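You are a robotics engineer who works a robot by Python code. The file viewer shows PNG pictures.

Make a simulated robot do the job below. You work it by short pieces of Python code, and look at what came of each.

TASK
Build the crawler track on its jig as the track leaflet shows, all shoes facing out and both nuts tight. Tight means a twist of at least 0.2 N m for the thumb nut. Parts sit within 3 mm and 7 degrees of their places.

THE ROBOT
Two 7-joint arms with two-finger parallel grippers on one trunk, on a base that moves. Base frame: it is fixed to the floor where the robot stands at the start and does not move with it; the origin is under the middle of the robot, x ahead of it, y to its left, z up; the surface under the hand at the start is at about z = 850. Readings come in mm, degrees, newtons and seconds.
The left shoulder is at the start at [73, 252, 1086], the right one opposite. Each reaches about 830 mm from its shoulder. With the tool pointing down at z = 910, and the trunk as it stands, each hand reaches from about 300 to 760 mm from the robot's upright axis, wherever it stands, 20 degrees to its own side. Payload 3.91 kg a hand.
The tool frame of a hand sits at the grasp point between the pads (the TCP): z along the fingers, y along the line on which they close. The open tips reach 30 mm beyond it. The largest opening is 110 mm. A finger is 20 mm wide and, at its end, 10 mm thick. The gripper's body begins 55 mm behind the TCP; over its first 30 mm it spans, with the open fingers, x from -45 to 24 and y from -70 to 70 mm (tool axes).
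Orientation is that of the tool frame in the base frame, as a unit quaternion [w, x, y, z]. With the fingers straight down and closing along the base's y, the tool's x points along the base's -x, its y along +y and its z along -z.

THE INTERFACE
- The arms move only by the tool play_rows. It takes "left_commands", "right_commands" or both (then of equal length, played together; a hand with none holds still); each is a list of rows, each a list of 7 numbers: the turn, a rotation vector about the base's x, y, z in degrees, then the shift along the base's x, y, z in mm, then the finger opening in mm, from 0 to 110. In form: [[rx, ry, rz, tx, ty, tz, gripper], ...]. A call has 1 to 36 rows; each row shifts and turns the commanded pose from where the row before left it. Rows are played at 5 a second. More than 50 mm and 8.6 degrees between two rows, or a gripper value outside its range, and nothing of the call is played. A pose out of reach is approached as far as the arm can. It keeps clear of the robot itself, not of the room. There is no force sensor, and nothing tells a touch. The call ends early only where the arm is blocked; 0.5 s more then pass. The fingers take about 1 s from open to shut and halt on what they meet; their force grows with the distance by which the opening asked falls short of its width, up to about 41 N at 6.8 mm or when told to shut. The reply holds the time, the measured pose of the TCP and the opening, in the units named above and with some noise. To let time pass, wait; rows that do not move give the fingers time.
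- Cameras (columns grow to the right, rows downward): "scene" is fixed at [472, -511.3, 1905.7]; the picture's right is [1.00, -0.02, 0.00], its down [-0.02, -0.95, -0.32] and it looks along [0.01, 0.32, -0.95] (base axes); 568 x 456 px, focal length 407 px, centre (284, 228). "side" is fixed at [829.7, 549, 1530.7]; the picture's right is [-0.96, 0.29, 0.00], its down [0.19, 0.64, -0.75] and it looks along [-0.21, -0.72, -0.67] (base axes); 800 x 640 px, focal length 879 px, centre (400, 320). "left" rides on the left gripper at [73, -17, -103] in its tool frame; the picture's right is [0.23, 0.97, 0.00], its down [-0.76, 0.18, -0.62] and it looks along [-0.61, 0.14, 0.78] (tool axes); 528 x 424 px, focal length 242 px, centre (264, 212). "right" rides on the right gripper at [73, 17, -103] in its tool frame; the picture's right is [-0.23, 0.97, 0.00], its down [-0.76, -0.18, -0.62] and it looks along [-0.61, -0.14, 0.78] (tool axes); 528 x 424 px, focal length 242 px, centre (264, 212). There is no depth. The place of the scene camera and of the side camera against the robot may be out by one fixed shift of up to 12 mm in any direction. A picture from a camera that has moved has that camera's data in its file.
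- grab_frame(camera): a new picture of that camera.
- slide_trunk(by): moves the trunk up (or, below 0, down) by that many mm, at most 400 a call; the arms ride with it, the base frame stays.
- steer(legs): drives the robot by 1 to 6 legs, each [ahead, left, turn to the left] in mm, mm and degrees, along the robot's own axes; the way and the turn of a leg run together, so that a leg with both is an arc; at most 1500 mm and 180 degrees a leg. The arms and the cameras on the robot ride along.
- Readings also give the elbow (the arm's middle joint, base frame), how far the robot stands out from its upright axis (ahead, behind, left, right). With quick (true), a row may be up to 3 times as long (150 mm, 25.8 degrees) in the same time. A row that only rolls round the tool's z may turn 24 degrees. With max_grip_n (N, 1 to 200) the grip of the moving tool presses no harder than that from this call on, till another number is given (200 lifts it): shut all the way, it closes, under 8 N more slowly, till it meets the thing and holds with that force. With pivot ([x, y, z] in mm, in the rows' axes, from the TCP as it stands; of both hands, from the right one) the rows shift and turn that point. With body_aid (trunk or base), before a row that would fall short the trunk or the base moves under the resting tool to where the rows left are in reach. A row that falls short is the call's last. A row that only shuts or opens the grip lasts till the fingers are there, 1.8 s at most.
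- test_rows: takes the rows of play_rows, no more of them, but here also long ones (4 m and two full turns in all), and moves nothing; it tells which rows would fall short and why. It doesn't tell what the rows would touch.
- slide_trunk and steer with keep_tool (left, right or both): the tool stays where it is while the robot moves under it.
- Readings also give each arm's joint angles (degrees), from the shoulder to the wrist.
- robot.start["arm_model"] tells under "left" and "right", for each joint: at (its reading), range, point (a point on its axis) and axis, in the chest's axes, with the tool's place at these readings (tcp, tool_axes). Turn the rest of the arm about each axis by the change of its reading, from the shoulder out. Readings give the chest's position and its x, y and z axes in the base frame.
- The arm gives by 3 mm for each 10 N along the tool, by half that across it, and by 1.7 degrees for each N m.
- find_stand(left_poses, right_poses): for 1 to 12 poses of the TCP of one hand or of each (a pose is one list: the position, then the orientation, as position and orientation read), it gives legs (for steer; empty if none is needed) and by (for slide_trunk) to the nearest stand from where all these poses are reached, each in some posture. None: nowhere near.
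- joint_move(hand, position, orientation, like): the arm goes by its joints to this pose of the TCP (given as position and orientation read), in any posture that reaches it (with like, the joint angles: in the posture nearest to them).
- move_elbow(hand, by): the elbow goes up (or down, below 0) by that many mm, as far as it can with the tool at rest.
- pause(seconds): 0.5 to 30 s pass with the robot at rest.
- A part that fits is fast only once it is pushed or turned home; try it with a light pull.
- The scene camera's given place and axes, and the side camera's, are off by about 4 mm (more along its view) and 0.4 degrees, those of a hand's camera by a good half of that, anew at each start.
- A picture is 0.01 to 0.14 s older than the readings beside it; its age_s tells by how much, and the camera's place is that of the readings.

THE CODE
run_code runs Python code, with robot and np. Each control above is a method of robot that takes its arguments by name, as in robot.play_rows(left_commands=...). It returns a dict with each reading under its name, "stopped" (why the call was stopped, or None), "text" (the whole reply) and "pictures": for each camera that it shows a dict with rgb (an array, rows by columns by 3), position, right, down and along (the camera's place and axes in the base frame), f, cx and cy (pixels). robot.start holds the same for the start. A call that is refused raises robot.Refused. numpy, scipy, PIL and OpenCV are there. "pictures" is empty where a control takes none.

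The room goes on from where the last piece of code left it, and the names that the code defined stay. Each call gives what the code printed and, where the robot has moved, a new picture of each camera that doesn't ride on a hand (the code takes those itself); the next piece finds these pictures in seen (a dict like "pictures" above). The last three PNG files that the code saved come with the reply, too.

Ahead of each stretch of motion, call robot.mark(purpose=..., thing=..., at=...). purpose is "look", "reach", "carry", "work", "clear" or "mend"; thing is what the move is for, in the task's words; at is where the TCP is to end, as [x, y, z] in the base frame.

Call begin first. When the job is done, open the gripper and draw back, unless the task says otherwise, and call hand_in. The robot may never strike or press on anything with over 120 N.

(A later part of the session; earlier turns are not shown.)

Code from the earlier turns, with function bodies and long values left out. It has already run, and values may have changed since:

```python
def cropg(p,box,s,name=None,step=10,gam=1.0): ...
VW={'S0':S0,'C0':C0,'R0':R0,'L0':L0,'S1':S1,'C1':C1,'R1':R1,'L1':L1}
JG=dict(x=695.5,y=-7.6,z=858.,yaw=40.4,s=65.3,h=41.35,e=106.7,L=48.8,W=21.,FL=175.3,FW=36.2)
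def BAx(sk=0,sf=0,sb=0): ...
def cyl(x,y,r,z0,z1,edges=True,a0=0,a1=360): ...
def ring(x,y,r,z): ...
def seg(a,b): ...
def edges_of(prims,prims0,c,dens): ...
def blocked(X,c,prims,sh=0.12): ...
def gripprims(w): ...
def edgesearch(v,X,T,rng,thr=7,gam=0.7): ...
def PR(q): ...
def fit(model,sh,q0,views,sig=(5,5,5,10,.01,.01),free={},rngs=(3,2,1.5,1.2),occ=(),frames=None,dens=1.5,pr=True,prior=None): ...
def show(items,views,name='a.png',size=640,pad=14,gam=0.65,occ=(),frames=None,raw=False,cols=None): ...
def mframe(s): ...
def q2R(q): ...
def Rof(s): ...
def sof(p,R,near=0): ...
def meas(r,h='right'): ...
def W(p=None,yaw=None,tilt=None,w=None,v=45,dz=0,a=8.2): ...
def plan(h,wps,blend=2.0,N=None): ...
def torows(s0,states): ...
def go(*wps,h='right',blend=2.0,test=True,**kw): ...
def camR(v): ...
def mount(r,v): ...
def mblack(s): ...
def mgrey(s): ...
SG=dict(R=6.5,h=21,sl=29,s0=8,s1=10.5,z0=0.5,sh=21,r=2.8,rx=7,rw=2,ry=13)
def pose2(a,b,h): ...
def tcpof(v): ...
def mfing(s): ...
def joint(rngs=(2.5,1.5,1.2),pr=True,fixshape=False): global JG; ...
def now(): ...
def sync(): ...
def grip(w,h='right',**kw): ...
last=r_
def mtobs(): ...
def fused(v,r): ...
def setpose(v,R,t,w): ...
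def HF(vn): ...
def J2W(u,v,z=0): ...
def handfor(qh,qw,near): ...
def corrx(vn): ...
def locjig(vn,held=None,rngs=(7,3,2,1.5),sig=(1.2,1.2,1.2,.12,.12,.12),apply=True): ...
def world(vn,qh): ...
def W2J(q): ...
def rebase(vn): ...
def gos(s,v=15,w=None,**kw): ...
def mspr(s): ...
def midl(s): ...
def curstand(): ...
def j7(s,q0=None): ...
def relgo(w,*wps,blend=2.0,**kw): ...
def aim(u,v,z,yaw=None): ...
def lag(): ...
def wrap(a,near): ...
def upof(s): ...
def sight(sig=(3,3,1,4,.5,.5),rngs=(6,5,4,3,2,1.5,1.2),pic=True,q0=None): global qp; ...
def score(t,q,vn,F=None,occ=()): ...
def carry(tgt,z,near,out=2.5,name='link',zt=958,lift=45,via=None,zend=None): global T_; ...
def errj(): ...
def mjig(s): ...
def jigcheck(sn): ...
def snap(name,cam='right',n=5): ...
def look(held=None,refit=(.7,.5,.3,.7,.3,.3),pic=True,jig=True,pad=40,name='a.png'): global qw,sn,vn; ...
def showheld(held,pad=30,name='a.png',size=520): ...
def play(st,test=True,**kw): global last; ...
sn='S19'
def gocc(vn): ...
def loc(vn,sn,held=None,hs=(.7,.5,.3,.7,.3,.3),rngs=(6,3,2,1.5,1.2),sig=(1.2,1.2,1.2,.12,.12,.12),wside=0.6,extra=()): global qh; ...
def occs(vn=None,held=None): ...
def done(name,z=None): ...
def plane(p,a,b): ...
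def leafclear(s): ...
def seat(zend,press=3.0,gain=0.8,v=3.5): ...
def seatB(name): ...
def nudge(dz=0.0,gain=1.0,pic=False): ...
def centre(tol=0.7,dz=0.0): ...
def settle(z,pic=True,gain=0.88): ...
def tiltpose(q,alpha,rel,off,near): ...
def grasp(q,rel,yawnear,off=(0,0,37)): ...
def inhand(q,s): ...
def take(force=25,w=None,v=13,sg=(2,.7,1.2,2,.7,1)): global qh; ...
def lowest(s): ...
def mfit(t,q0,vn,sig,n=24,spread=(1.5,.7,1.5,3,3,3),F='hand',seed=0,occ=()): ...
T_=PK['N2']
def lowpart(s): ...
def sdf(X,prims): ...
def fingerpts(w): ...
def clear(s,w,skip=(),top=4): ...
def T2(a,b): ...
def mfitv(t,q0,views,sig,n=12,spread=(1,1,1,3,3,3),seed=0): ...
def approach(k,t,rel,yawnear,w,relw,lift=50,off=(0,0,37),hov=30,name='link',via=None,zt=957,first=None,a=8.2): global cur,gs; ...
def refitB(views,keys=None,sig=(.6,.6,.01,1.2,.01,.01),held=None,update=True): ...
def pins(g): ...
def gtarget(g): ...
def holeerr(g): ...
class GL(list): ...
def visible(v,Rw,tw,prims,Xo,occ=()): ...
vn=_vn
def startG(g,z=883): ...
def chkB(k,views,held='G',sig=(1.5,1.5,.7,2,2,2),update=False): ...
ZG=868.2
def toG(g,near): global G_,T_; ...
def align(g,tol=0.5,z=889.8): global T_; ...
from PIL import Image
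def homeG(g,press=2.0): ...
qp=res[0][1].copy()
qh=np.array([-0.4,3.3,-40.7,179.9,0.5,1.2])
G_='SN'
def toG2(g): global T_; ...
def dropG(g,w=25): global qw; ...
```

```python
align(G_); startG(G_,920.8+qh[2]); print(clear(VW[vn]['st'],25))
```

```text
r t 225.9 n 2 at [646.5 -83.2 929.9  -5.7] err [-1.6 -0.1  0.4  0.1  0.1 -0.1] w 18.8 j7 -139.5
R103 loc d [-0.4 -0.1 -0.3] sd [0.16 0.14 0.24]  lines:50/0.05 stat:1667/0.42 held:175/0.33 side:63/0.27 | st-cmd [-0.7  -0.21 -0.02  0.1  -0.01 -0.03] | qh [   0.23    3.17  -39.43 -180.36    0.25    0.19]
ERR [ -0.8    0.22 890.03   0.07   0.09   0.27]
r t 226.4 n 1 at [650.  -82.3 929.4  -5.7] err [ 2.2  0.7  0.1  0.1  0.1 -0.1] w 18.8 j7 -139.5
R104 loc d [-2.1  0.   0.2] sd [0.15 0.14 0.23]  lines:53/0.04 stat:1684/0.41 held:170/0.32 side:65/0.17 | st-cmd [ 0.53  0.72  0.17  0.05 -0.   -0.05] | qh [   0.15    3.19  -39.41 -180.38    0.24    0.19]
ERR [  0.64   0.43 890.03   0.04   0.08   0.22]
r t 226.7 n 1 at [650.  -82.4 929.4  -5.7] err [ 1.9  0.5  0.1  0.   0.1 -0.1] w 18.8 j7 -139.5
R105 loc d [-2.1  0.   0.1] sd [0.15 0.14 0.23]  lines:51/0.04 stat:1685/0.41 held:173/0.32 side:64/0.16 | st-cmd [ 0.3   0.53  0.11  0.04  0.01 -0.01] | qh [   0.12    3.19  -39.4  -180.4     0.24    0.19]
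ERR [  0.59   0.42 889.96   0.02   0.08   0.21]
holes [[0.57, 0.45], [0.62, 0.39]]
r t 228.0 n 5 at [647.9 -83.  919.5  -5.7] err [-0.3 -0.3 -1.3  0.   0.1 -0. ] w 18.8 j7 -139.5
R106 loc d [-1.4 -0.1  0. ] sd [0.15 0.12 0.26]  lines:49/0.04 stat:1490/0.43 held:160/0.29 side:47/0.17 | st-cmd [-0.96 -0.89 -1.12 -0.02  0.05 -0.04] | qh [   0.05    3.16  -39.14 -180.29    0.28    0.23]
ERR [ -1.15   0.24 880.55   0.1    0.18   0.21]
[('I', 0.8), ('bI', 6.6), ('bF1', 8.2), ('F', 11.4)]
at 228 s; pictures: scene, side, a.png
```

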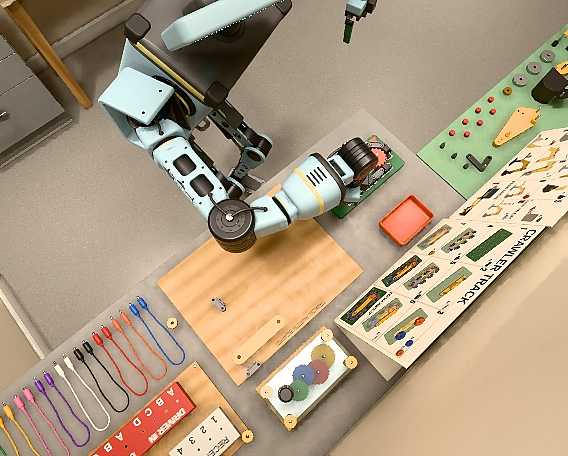

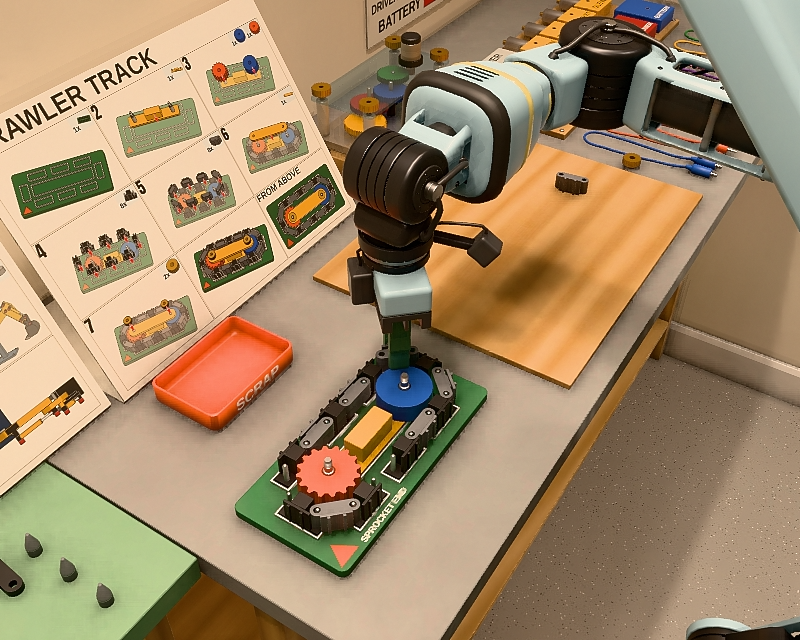

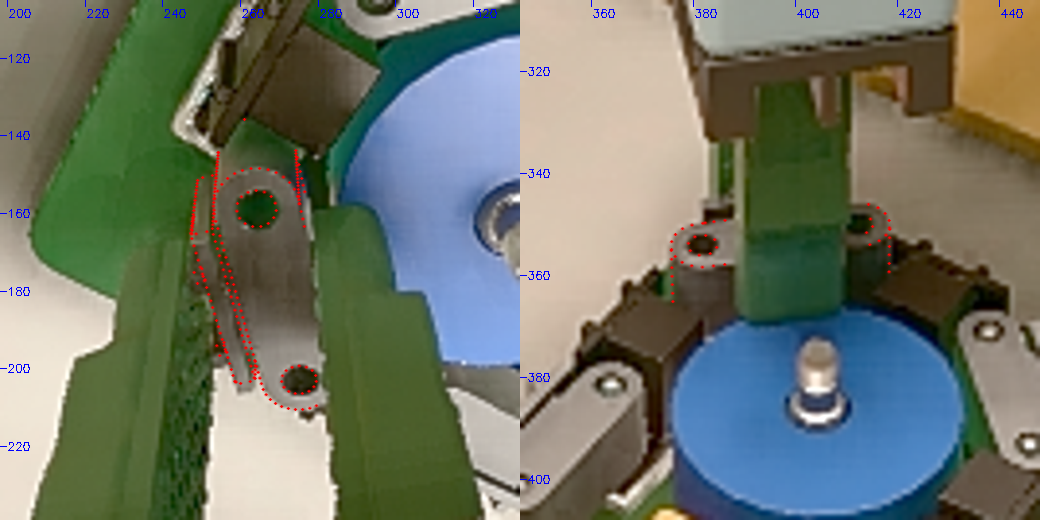

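```python
dropG(G_,24)
```

```text
r t 228.8 n 1 at [647.8 -83.1 919.5  -6.2] err [-0.4 -0.4 -1.3 -0.4  0.1 -0.2] w 23.8 j7 -139.2
R107 loc d [-1.   0.3  0.1] sd [0.15 0.12 0.28]  lines:50/0.05 stat:1558/0.42 | st-cmd [-1.15 -0.86 -1.16 -0.39  0.02 -0.06] | qh 
rest [(0.32, np.float64(871.2)), (0.31, np.float64(868.1)), (0.27, np.float64(873.8))] [ -1.14   0.27 871.15  -0.27  -0.57   0.03]
at 229 s; pictures: scene, side, a.png
```

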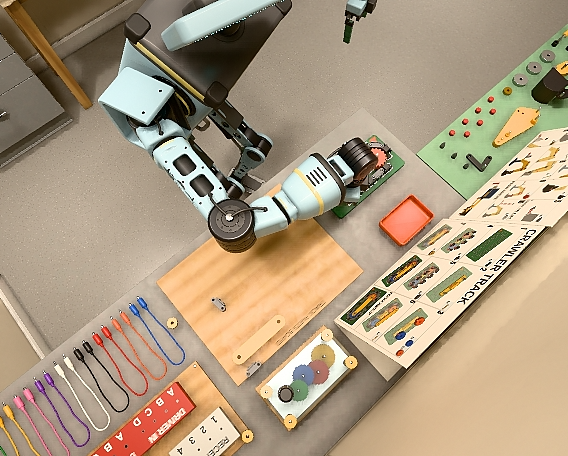

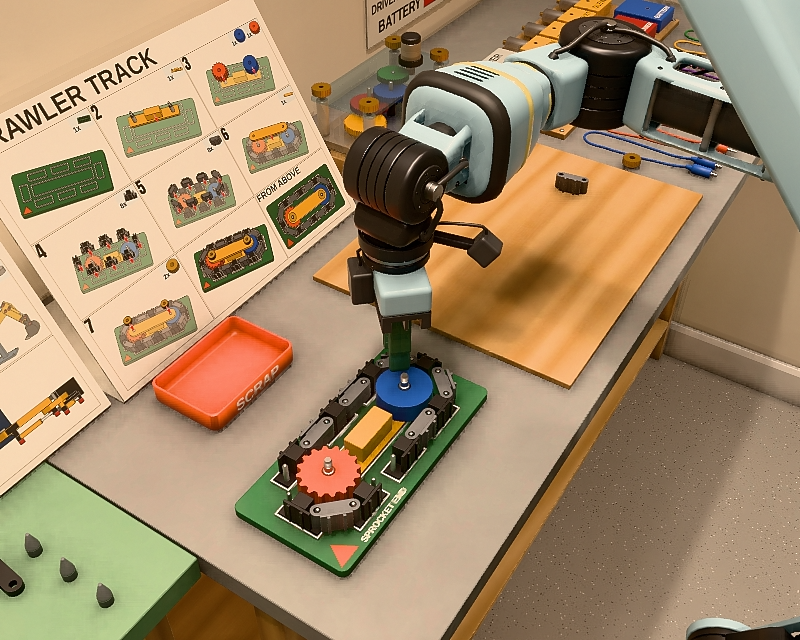

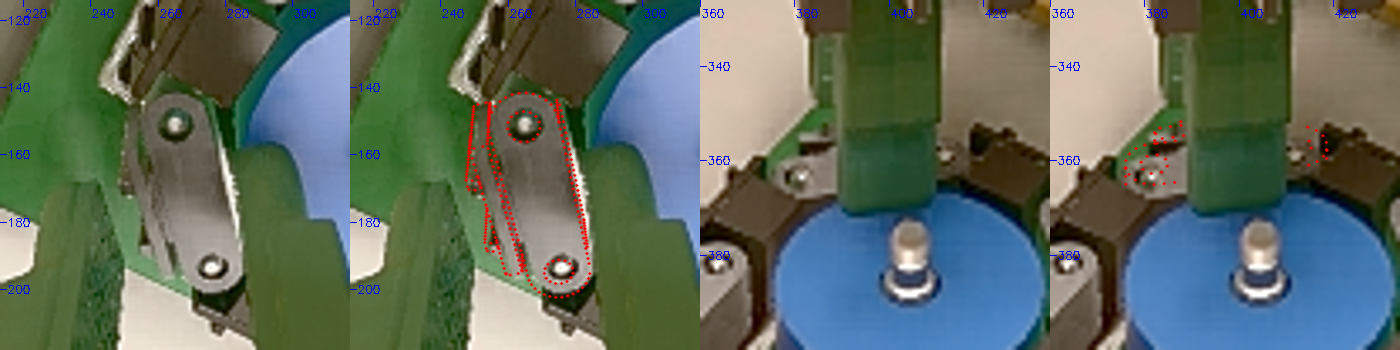

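```python
oc=occs()+gocc(vn); best=None
for du,dv in((0,0),(1,0),(1,1),(0,1),(-1,0)):
    q=np.r_[J2W(T_[0]+du,T_[1]+dv,ZG),JG['yaw']+T_[2],0,0]; q,_=fit(mgrey,SG,q,[vn,sn],sig=(.8,.8,.7,1,.3,.3),rngs=(2,1.5,1.2),occ=oc,pr=False); sc=score('G',q,vn,None,oc)
    if best is None or sc>best[0]: best=(sc,q)
qw=best[1]; print(round(best[0],2),errj().round(2)); assert abs(qw[2]-ZG)<1
done('g'+G_,ZG)
approach('G6','G',0,-42,31,None,off=(0,3.25,40.2),name='grey link',hov=26,lift=36)
sight(); print(qp.round(1)); refitB([sn])
```

```text
0.42 [  0.3   -0.3  867.96   0.31   0.05   0.07]
IK (array([ 101,   93,  -71,  110,  -89,   89, -151]), np.float64(0.0), array([  26., -262., 1093.]))
r t 232.5 n 16 at [ 317.5 -360.1  923.8  -42.5] err [-0.4  0.4 -0.6 -0.2 -0.3  0.1] w 30.7 j7 -150.6
fit [ 315.89 -363.65  858.32  -42.16   -0.09    0.03] sd [0.22 0.27 0.63 0.36 0.4  0.4 ] {} n [293] med 0.27
  moved by [ 0.13 -0.78  0.12  0.05 -0.09  0.03] score 0.46
[ 315.9 -363.6  858.3  -42.2   -0.1    0. ]
bS [-0.19  0.11] 0.4 d [-0.01 -0.05 -0.01] [189] [0.12 0.17 0.53]
bI [0.17 0.28] 0.2 d [-0.16 -0.08  0.06] [82] [0.21 0.24 0.83]
bF1 [-0.37 -0.26] -0.2 d [-0.16  0.08 -0.04] [103] [0.19 0.22 0.74]
bF2 [-0.6  -0.13] 0.2 d [-0.01  0.03  0.07] [127] [0.18 0.21 0.74]
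bF3 [-0.58  0.14] -0.3 d [0. 0. 0.] [149] [0.13 0.17 0.58]
bN3 [-0.05  0.22] 0.0 d [ 0.   -0.01  0.07] [194] [0.14 0.17 0.59]
bN1 [-0.06  0.2 ] -0.7 d [ 0.    0.01 -0.09] [170] [0.17 0.2  0.69]
bN2 [-0.37 -0.16] -0.0 d [-0.   -0.01 -0.  ] [214] [0.14 0.17 0.58]
at 232 s; pictures: scene, side, a.png
```

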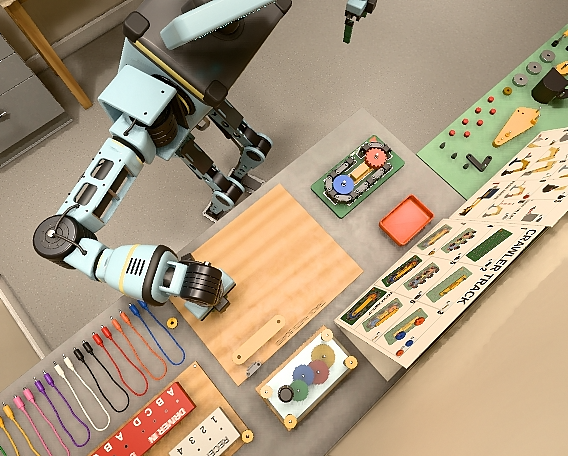

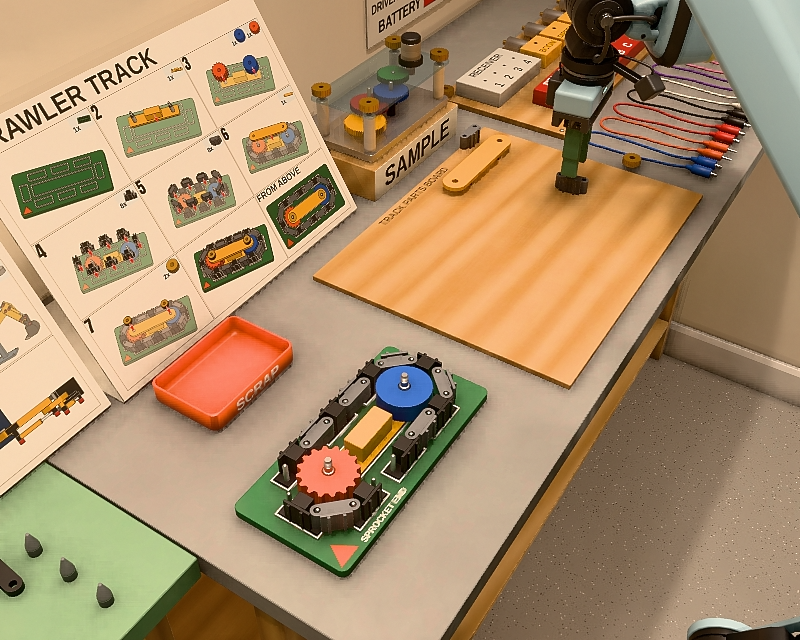

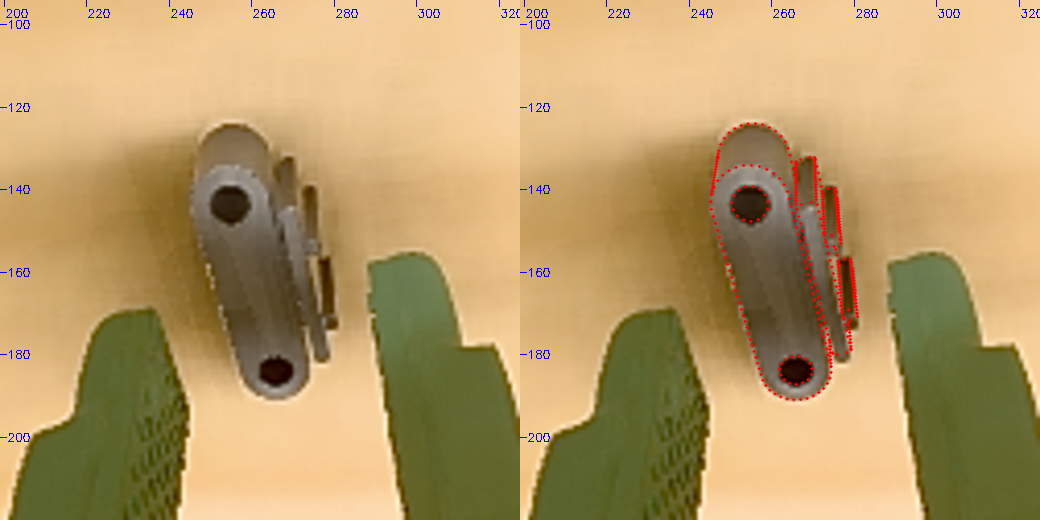

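```python
HV6=vn
qp[4:6]=0; take(force=30,sg=(2,.5,1.2,1,1,1)); print(qh.round(2))
Image.fromarray(VW[HV6]['rgb']).resize((1056,848),Image.BICUBIC).save('b.png')
```

```text
r t 233.7 n 4 at [ 317.8 -362.1  900.4  -42.5] err [-0.3 -0.9  1.9 -0.3  0.2 -0.3] w 30.7 j7 -151.4
r t 234.8 n 1 at [ 317.9 -362.1  900.4  -42.5] err [-0.2 -0.9  1.9 -0.3  0.2 -0.3] w 18.7 j7 -151.3
fit [ -0.11  -3.15 -40.53   0.15   0.01  -0.1 ] sd [0.39 0.16 0.62 0.36 0.52 0.64] {} n [190] med 0.23
  score 0.46 d [-0.11  0.1  -0.33  0.15  0.01 -0.1 ]
[ -0.11  -3.15 -40.53   0.15   0.01  -0.1 ]
at 235 s; pictures: scene, side, h.png, b.png
```

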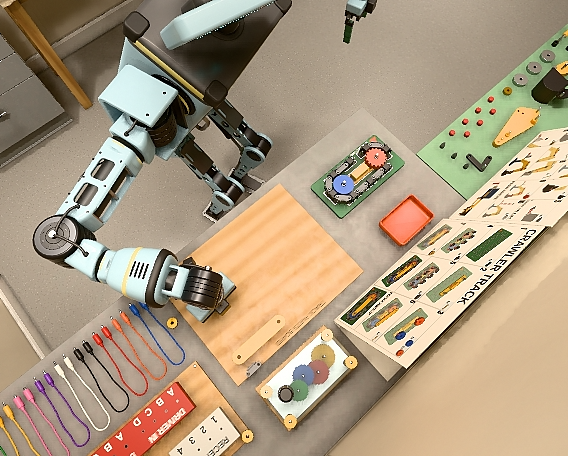

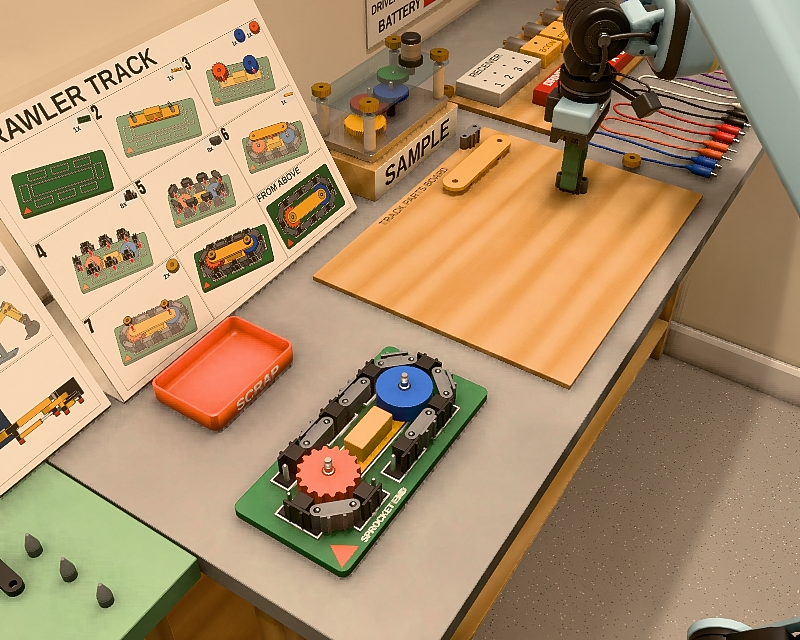

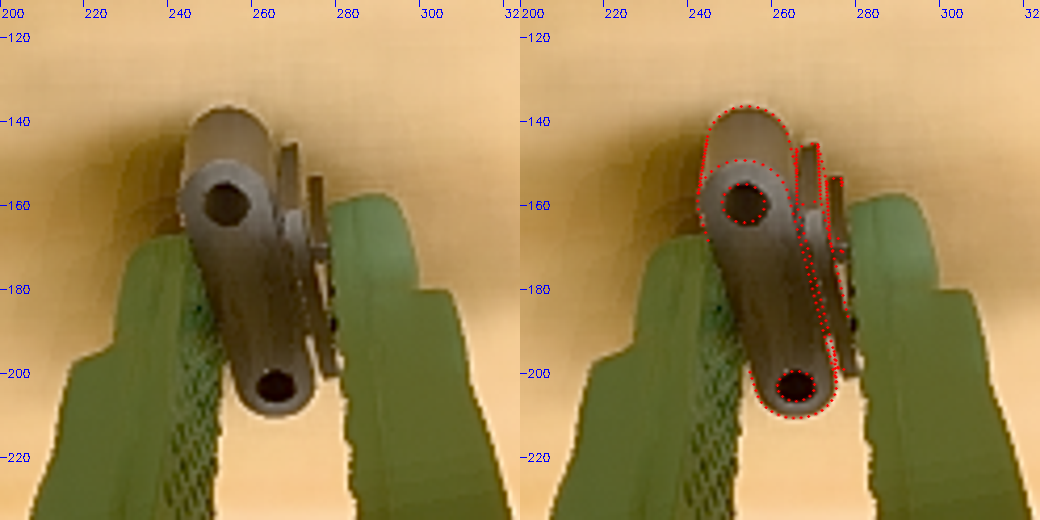

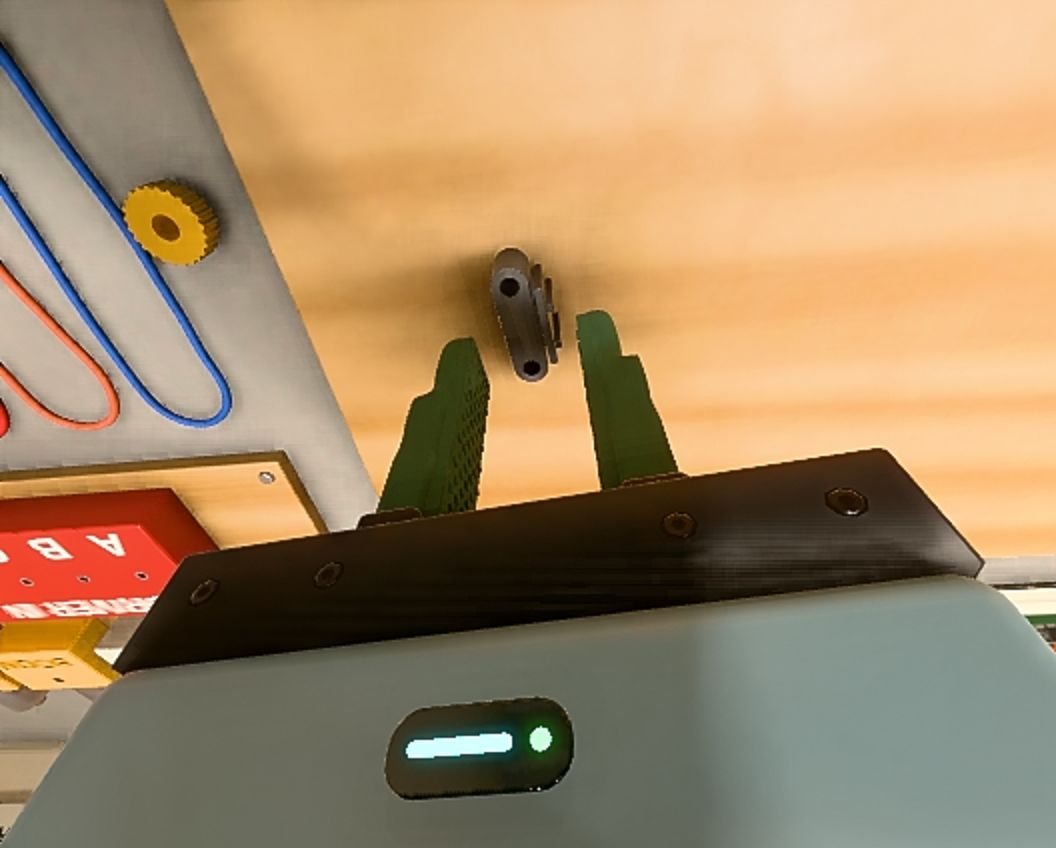

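```python
toG('SF',-95)
```

```text
IK (array([127,  -8, -94,  47, -82,  91, -60]), np.float64(0.0), array([ 499.,  -64., 1121.]))
r t 239.4 n 21 at [790.5  38.  938.7 -94.9] err [-0.   0.4  0.2  0.4 -0.2 -0.6] w 18.7 j7 -60.2
R110 loc d [0.  0.3 0.5] sd [0.14 0.17 0.31]  lines:22/0.06 stat:1686/0.31 held:209/0.30 side:50/0.32 | st-cmd [ 0.46 -0.56  0.45  0.3  -0.19 -0.57] | qh [  0.04  -3.02 -40.53   0.12  -0.07  -0.05]
[  0.18  -1.29 898.43   0.26  -0.14  -0.5 ]
  bS 296 [-0.05  0.16] -0.19
  bF3 9 [ 0.01 -0.03] 0.02
span 32.43
r t 240.4 n 4 at [790.2  37.9 931.  -95.2] err [-0.1  0.1 -0.8 -0.2 -0.1 -0. ] w 18.7 j7 -60.4
R111 loc d [ 0.3 -0.3  0.9] sd [0.13 0.16 0.3 ]  lines:26/0.10 stat:1635/0.31 held:206/0.29 side:39/0.35 | st-cmd [ 0.28 -0.44 -0.67 -0.09 -0.08  0.06] | qh [  0.04  -3.04 -40.52   0.04  -0.07  -0.05]
ERR [ -0.15  -0.58 890.64  -0.18  -0.07   0.06]
holes [[-0.27, -0.76], [-0.03, -0.39]]
at 240 s; pictures: scene, side, a.png
```

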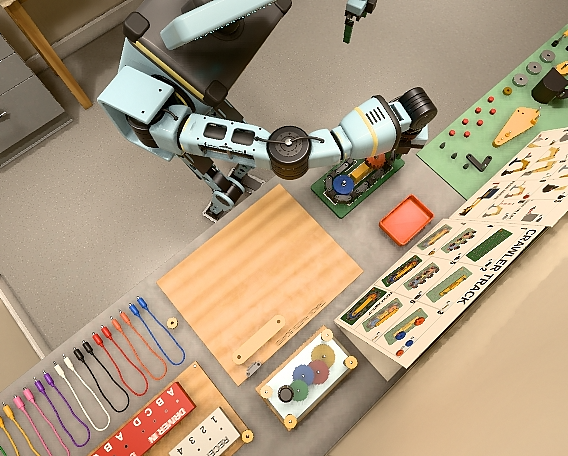

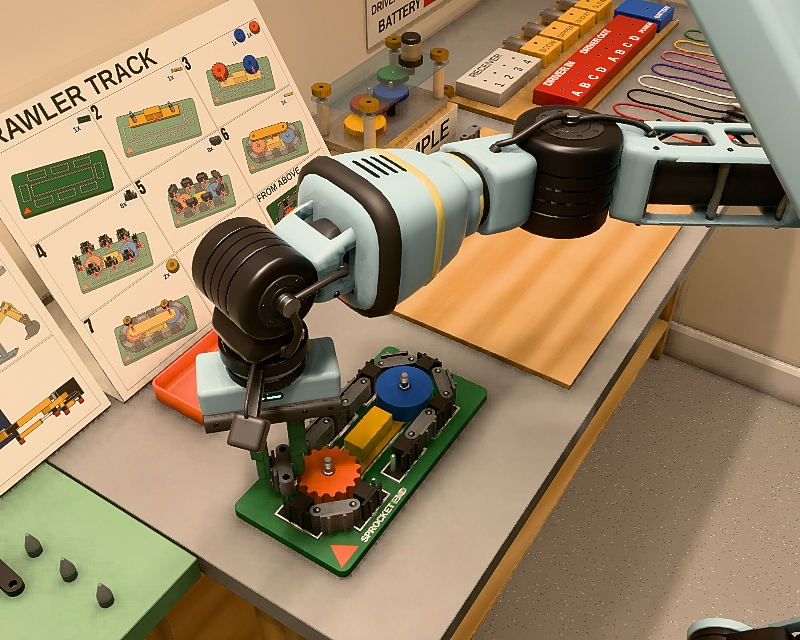

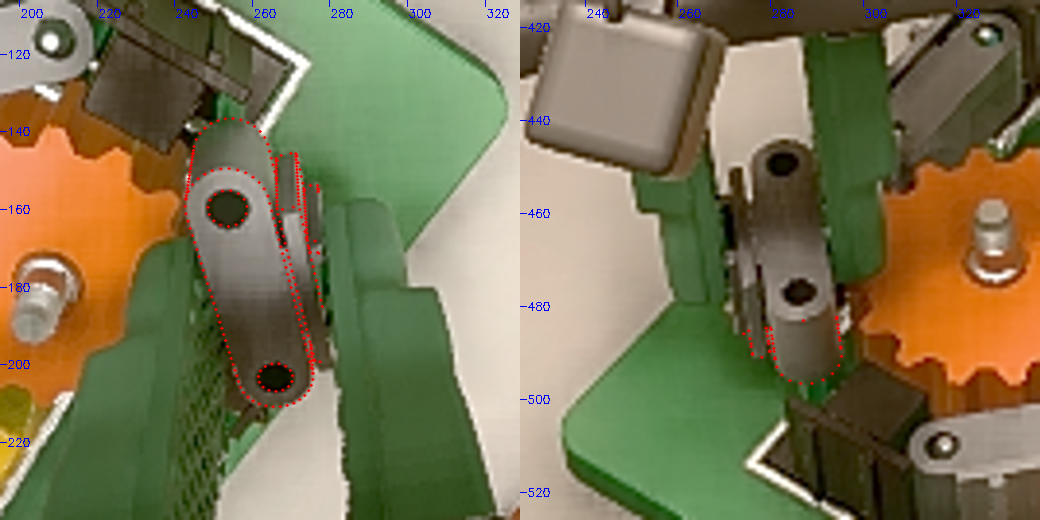

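```python
align(G_,tol=0.6); startG(G_,921+qh[2]); print(clear(VW[vn]['st'],25))
```

```text
holes [[-0.27, -0.76], [-0.03, -0.39]]
r t 241.9 n 6 at [789.4  37.1 921.3 -95.2] err [-1.  -0.5  0.3 -0.2 -0.1 -0.1] w 18.7 j7 -60.1
R112 loc d [ 0.   0.3 -0.7] sd [0.12 0.14 0.29]  lines:24/0.09 stat:1519/0.28 held:208/0.28 side:20/0.51 | st-cmd [-0.29  0.36 -0.17 -0.06 -0.03 -0.05] | qh [ -0.02  -3.15 -40.2    0.09  -0.6   -0.04]
ERR [ -0.11   0.31 880.63  -0.07  -0.04   0.53]
[('S', 1.8), ('bS', 7.3), ('bF3', 7.7), ('F', 10.6)]
at 242 s; pictures: scene, side, a.png
```

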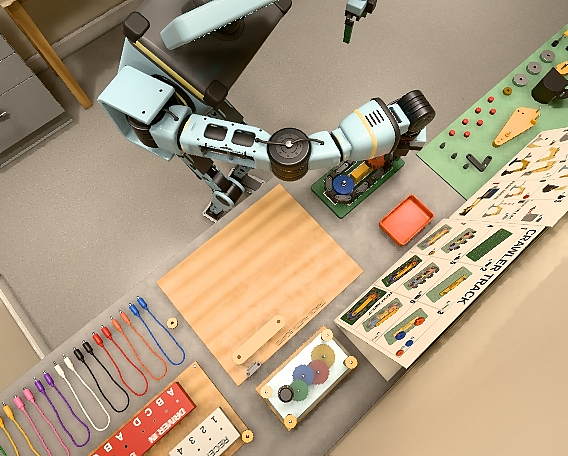

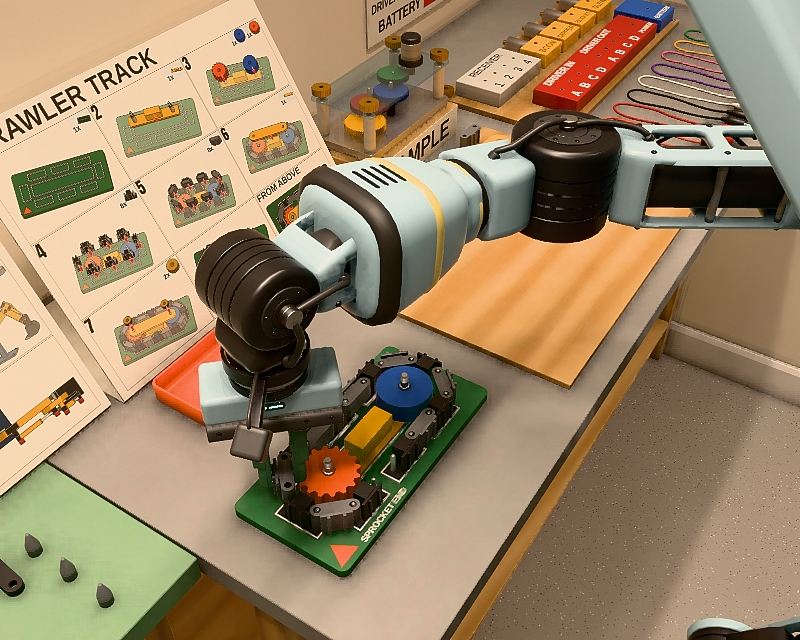

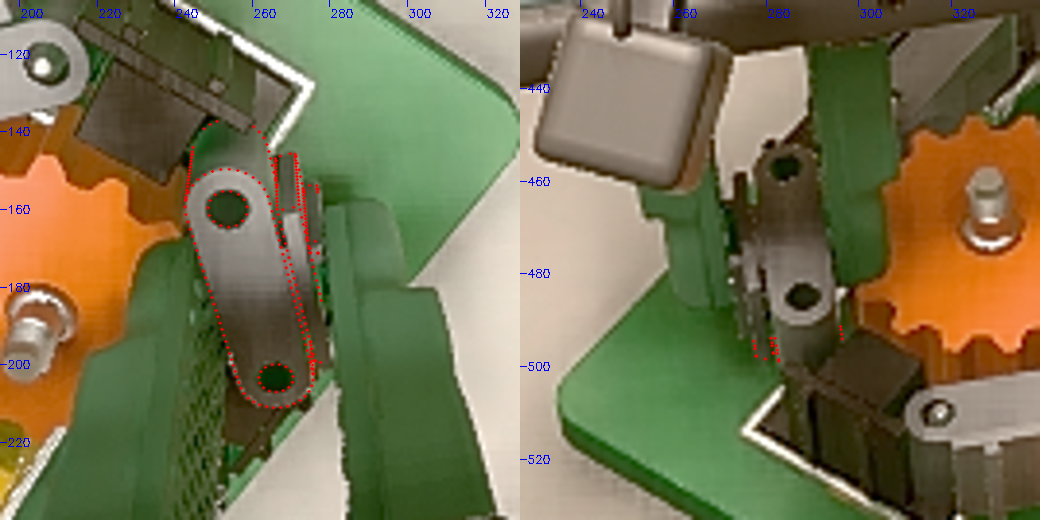

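```python
dropG(G_,24)
```

```text
r t 242.5 n 1 at [789.4  36.8 921.2 -95.1] err [-1.  -0.8  0.2 -0.1  0.5 -0. ] w 23.7 j7 -60.2
R113 loc d [0.3 0.2 0.4] sd [0.13 0.14 0.3 ]  lines:25/0.05 stat:1607/0.30 | st-cmd [-0.24 -0.05 -0.25 -0.08  0.54 -0.02] | qh 
rest [(0.45, np.float64(868.1)), (0.36, np.float64(871.1)), (0.31, np.float64(873.8))] [  0.09   0.29 868.13   0.16  -0.05   0.12]
at 243 s; pictures: scene, side, a.png
```

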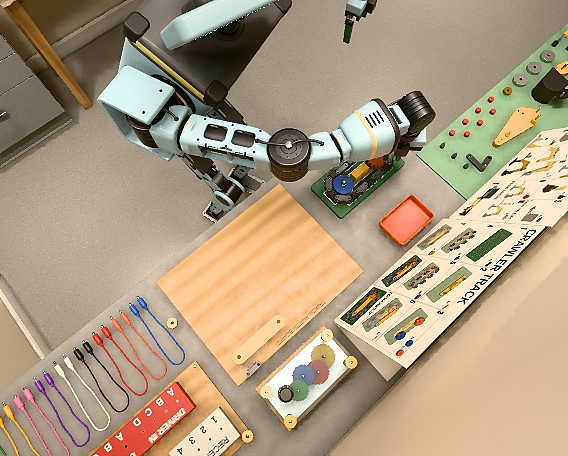

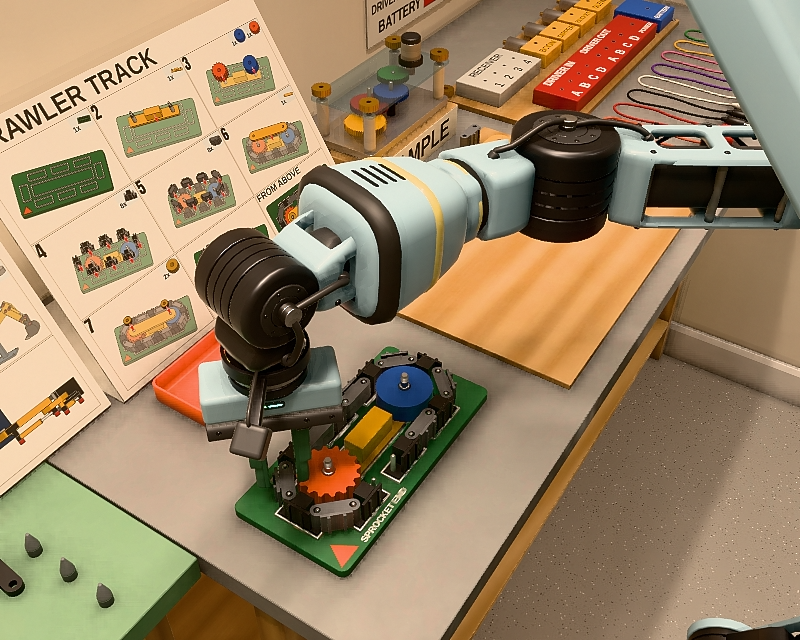

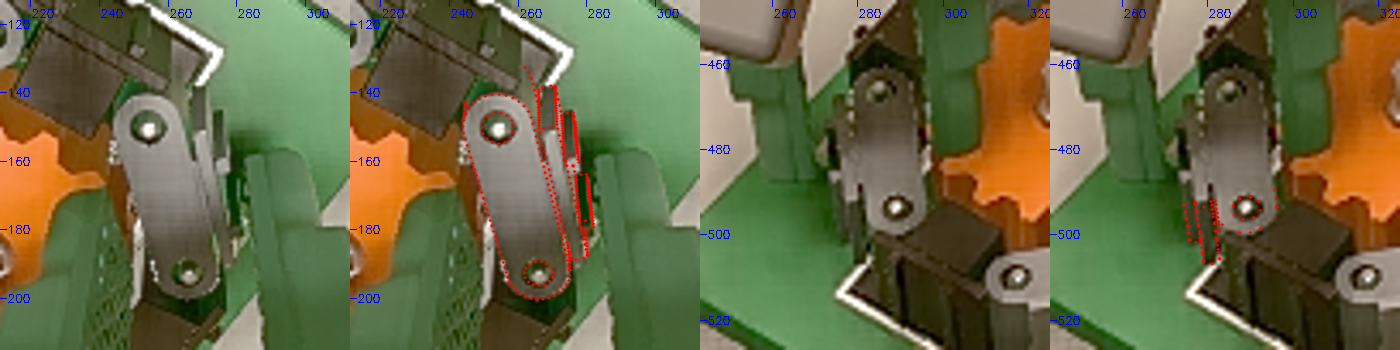

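```python
done('g'+G_,ZG)
print(robot.start['stands out'], last['robot x, y, heading'], last['chest position'])
print(robot.start['text'][:1500])
a=np.hstack([np.array(Image.fromarray(VW[n]['rgb']).resize((792,636),Image.BICUBIC)) for n in('R89','R98')]); Image.fromarray(a).save('a.png')
p0=robot.start['pictures']; Image.fromarray(p0['scene']['rgb']).resize((1136,912),Image.BICUBIC).save('b.png')
cropg(VW['Cx'],(60,0,340,260),4,'c.png',step=20)
print([ (k,VW[k]['cam']) for k in VW if VW[k]['cam'] in('scene','left')])
```

```text
[525.0, 306.0, 483.0, 482.0] [243.6, 289.2, -30.1] [291.6, 261.5, 1097.7]
t: 0.0
left_position: [477.9, 160.9, 1124.6]
left_orientation: [0.0, 0.0, 1.0, 0.0]
left_width: 109.7
left_joint angles: [136.4, 32.8, -71.0, 96.0, -72.4, 115.2, -110.5]
left_elbow: [353.6, 409.3, 1175.7]
right_position: [340.0, -133.9, 1081.2]
right_orientation: [-0.001, 0.0, 1.0, 0.0]
right_width: 110.1
right_joint angles: [126.0, 31.9, -57.2, 125.8, -63.7, 115.2, -78.8]
right_elbow: [366.2, -405.3, 1128.4]
trunk travel left (down, up): [-350.0, 164.0]
robot x, y, heading: [0.0, 2.2, 0.1]
stands out: [525.0, 306.0, 483.0, 482.0]
chest position: [56.8, 0.6, 1097.3]
chest axes: [[0.8595, 0.0, -0.5112], [0.0, 1.0, 0.0], [0.5112, 0.0, 0.8595]]
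[('C0', 'scene'), ('L0', 'left'), ('C1', 'scene'), ('L1', 'left'), ('Cx', 'scene'), ('Cy', 'scene')]
at 243 s; pictures: a.png, b.png, c.png
```

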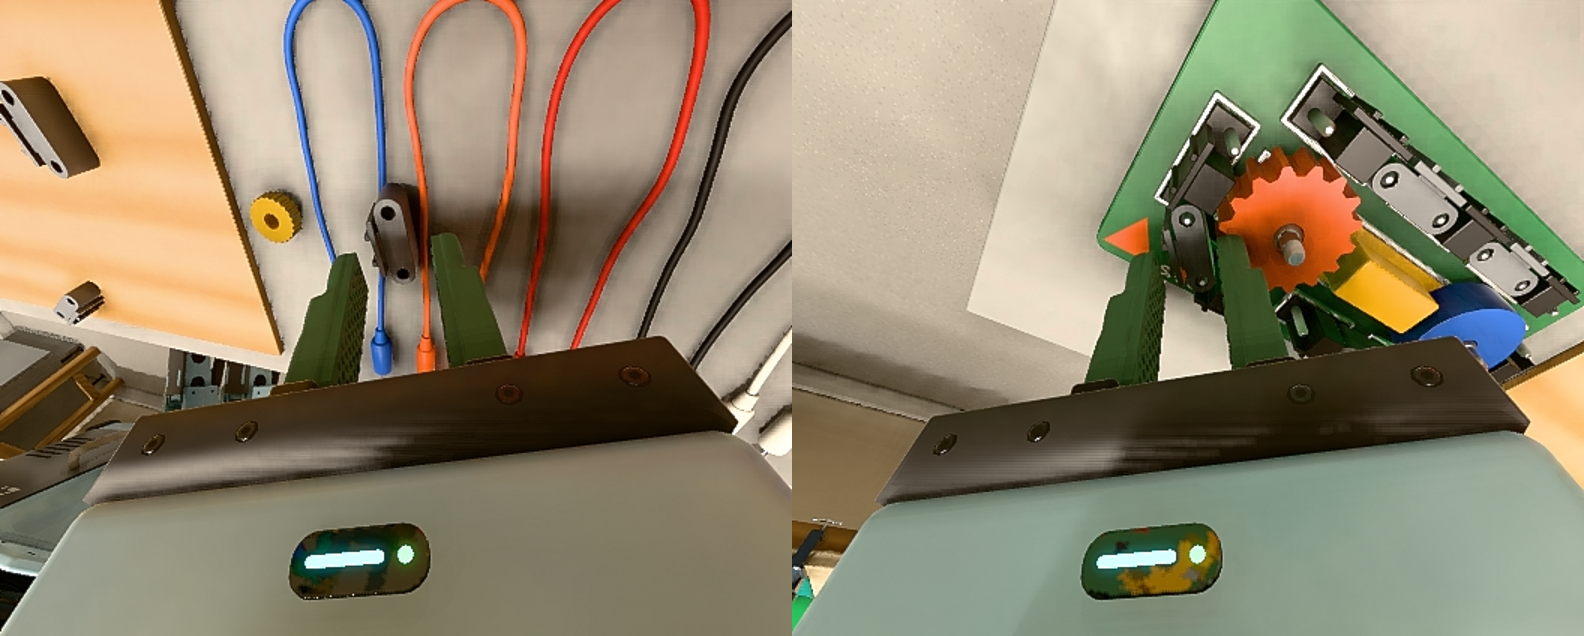

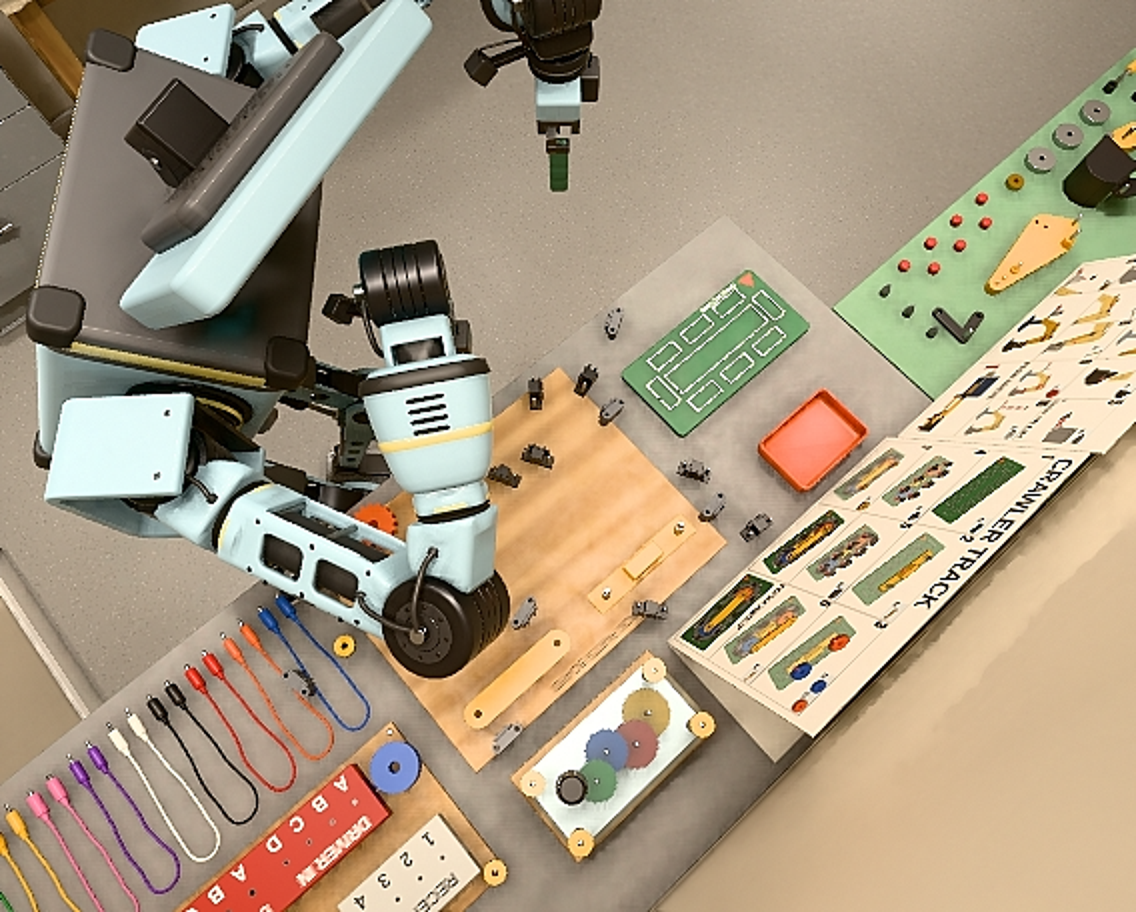

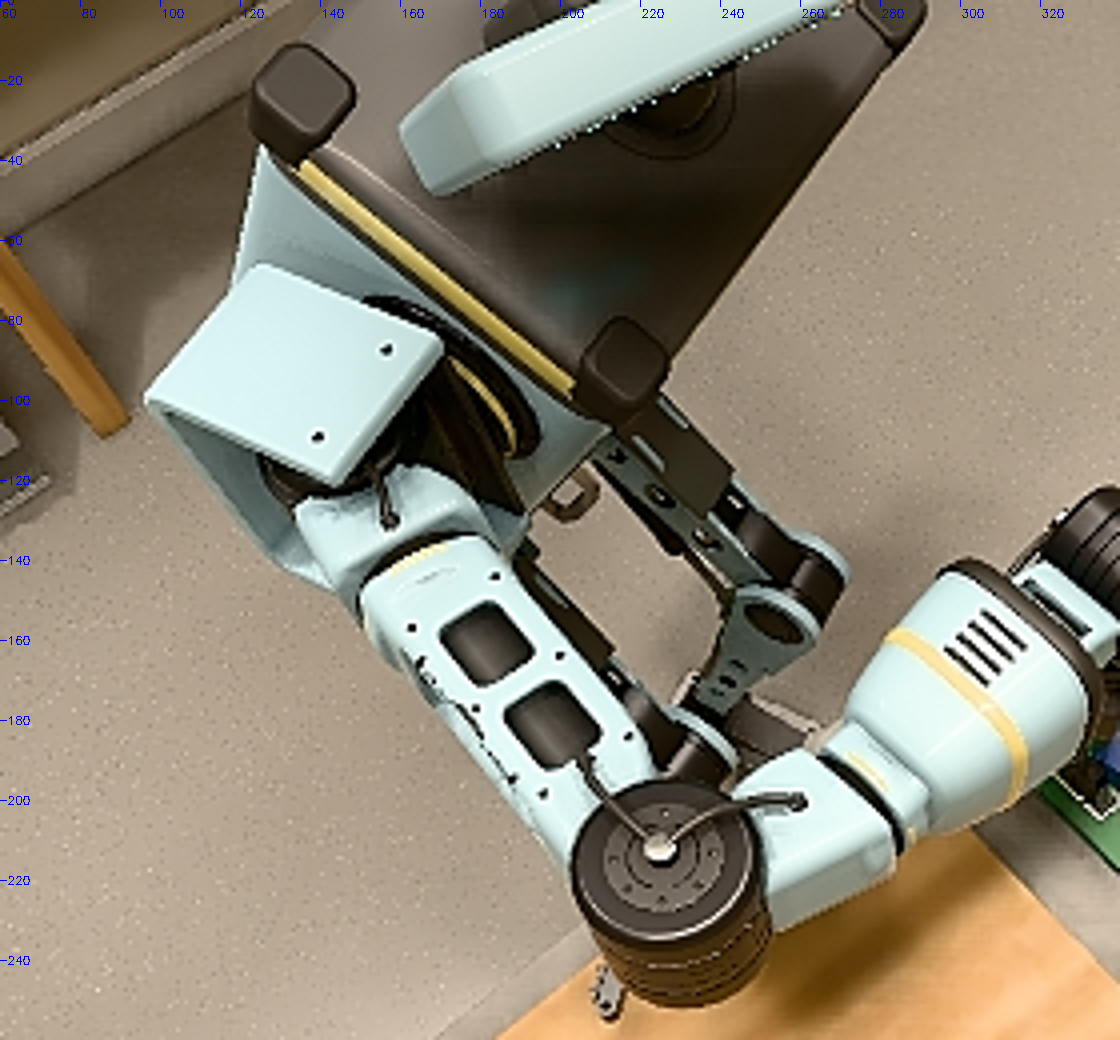

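```python
print([k for k in VW if VW[k]['cam']=='side'][-12:])
snap('Cz','scene')
cropg(VW['Cz'],(215,305,375,456),6,'a.png',step=10)
cropg(VW['S109'],(295,15,535,215),5,'b.png',step=10)
```

```text
['S102', 'S103', 'S104', 'S105', 'S106', 'S107', 'S108', 'S109', 'S110', 'S111', 'S112', 'S113']
at 243 s; pictures: a.png, b.png
```

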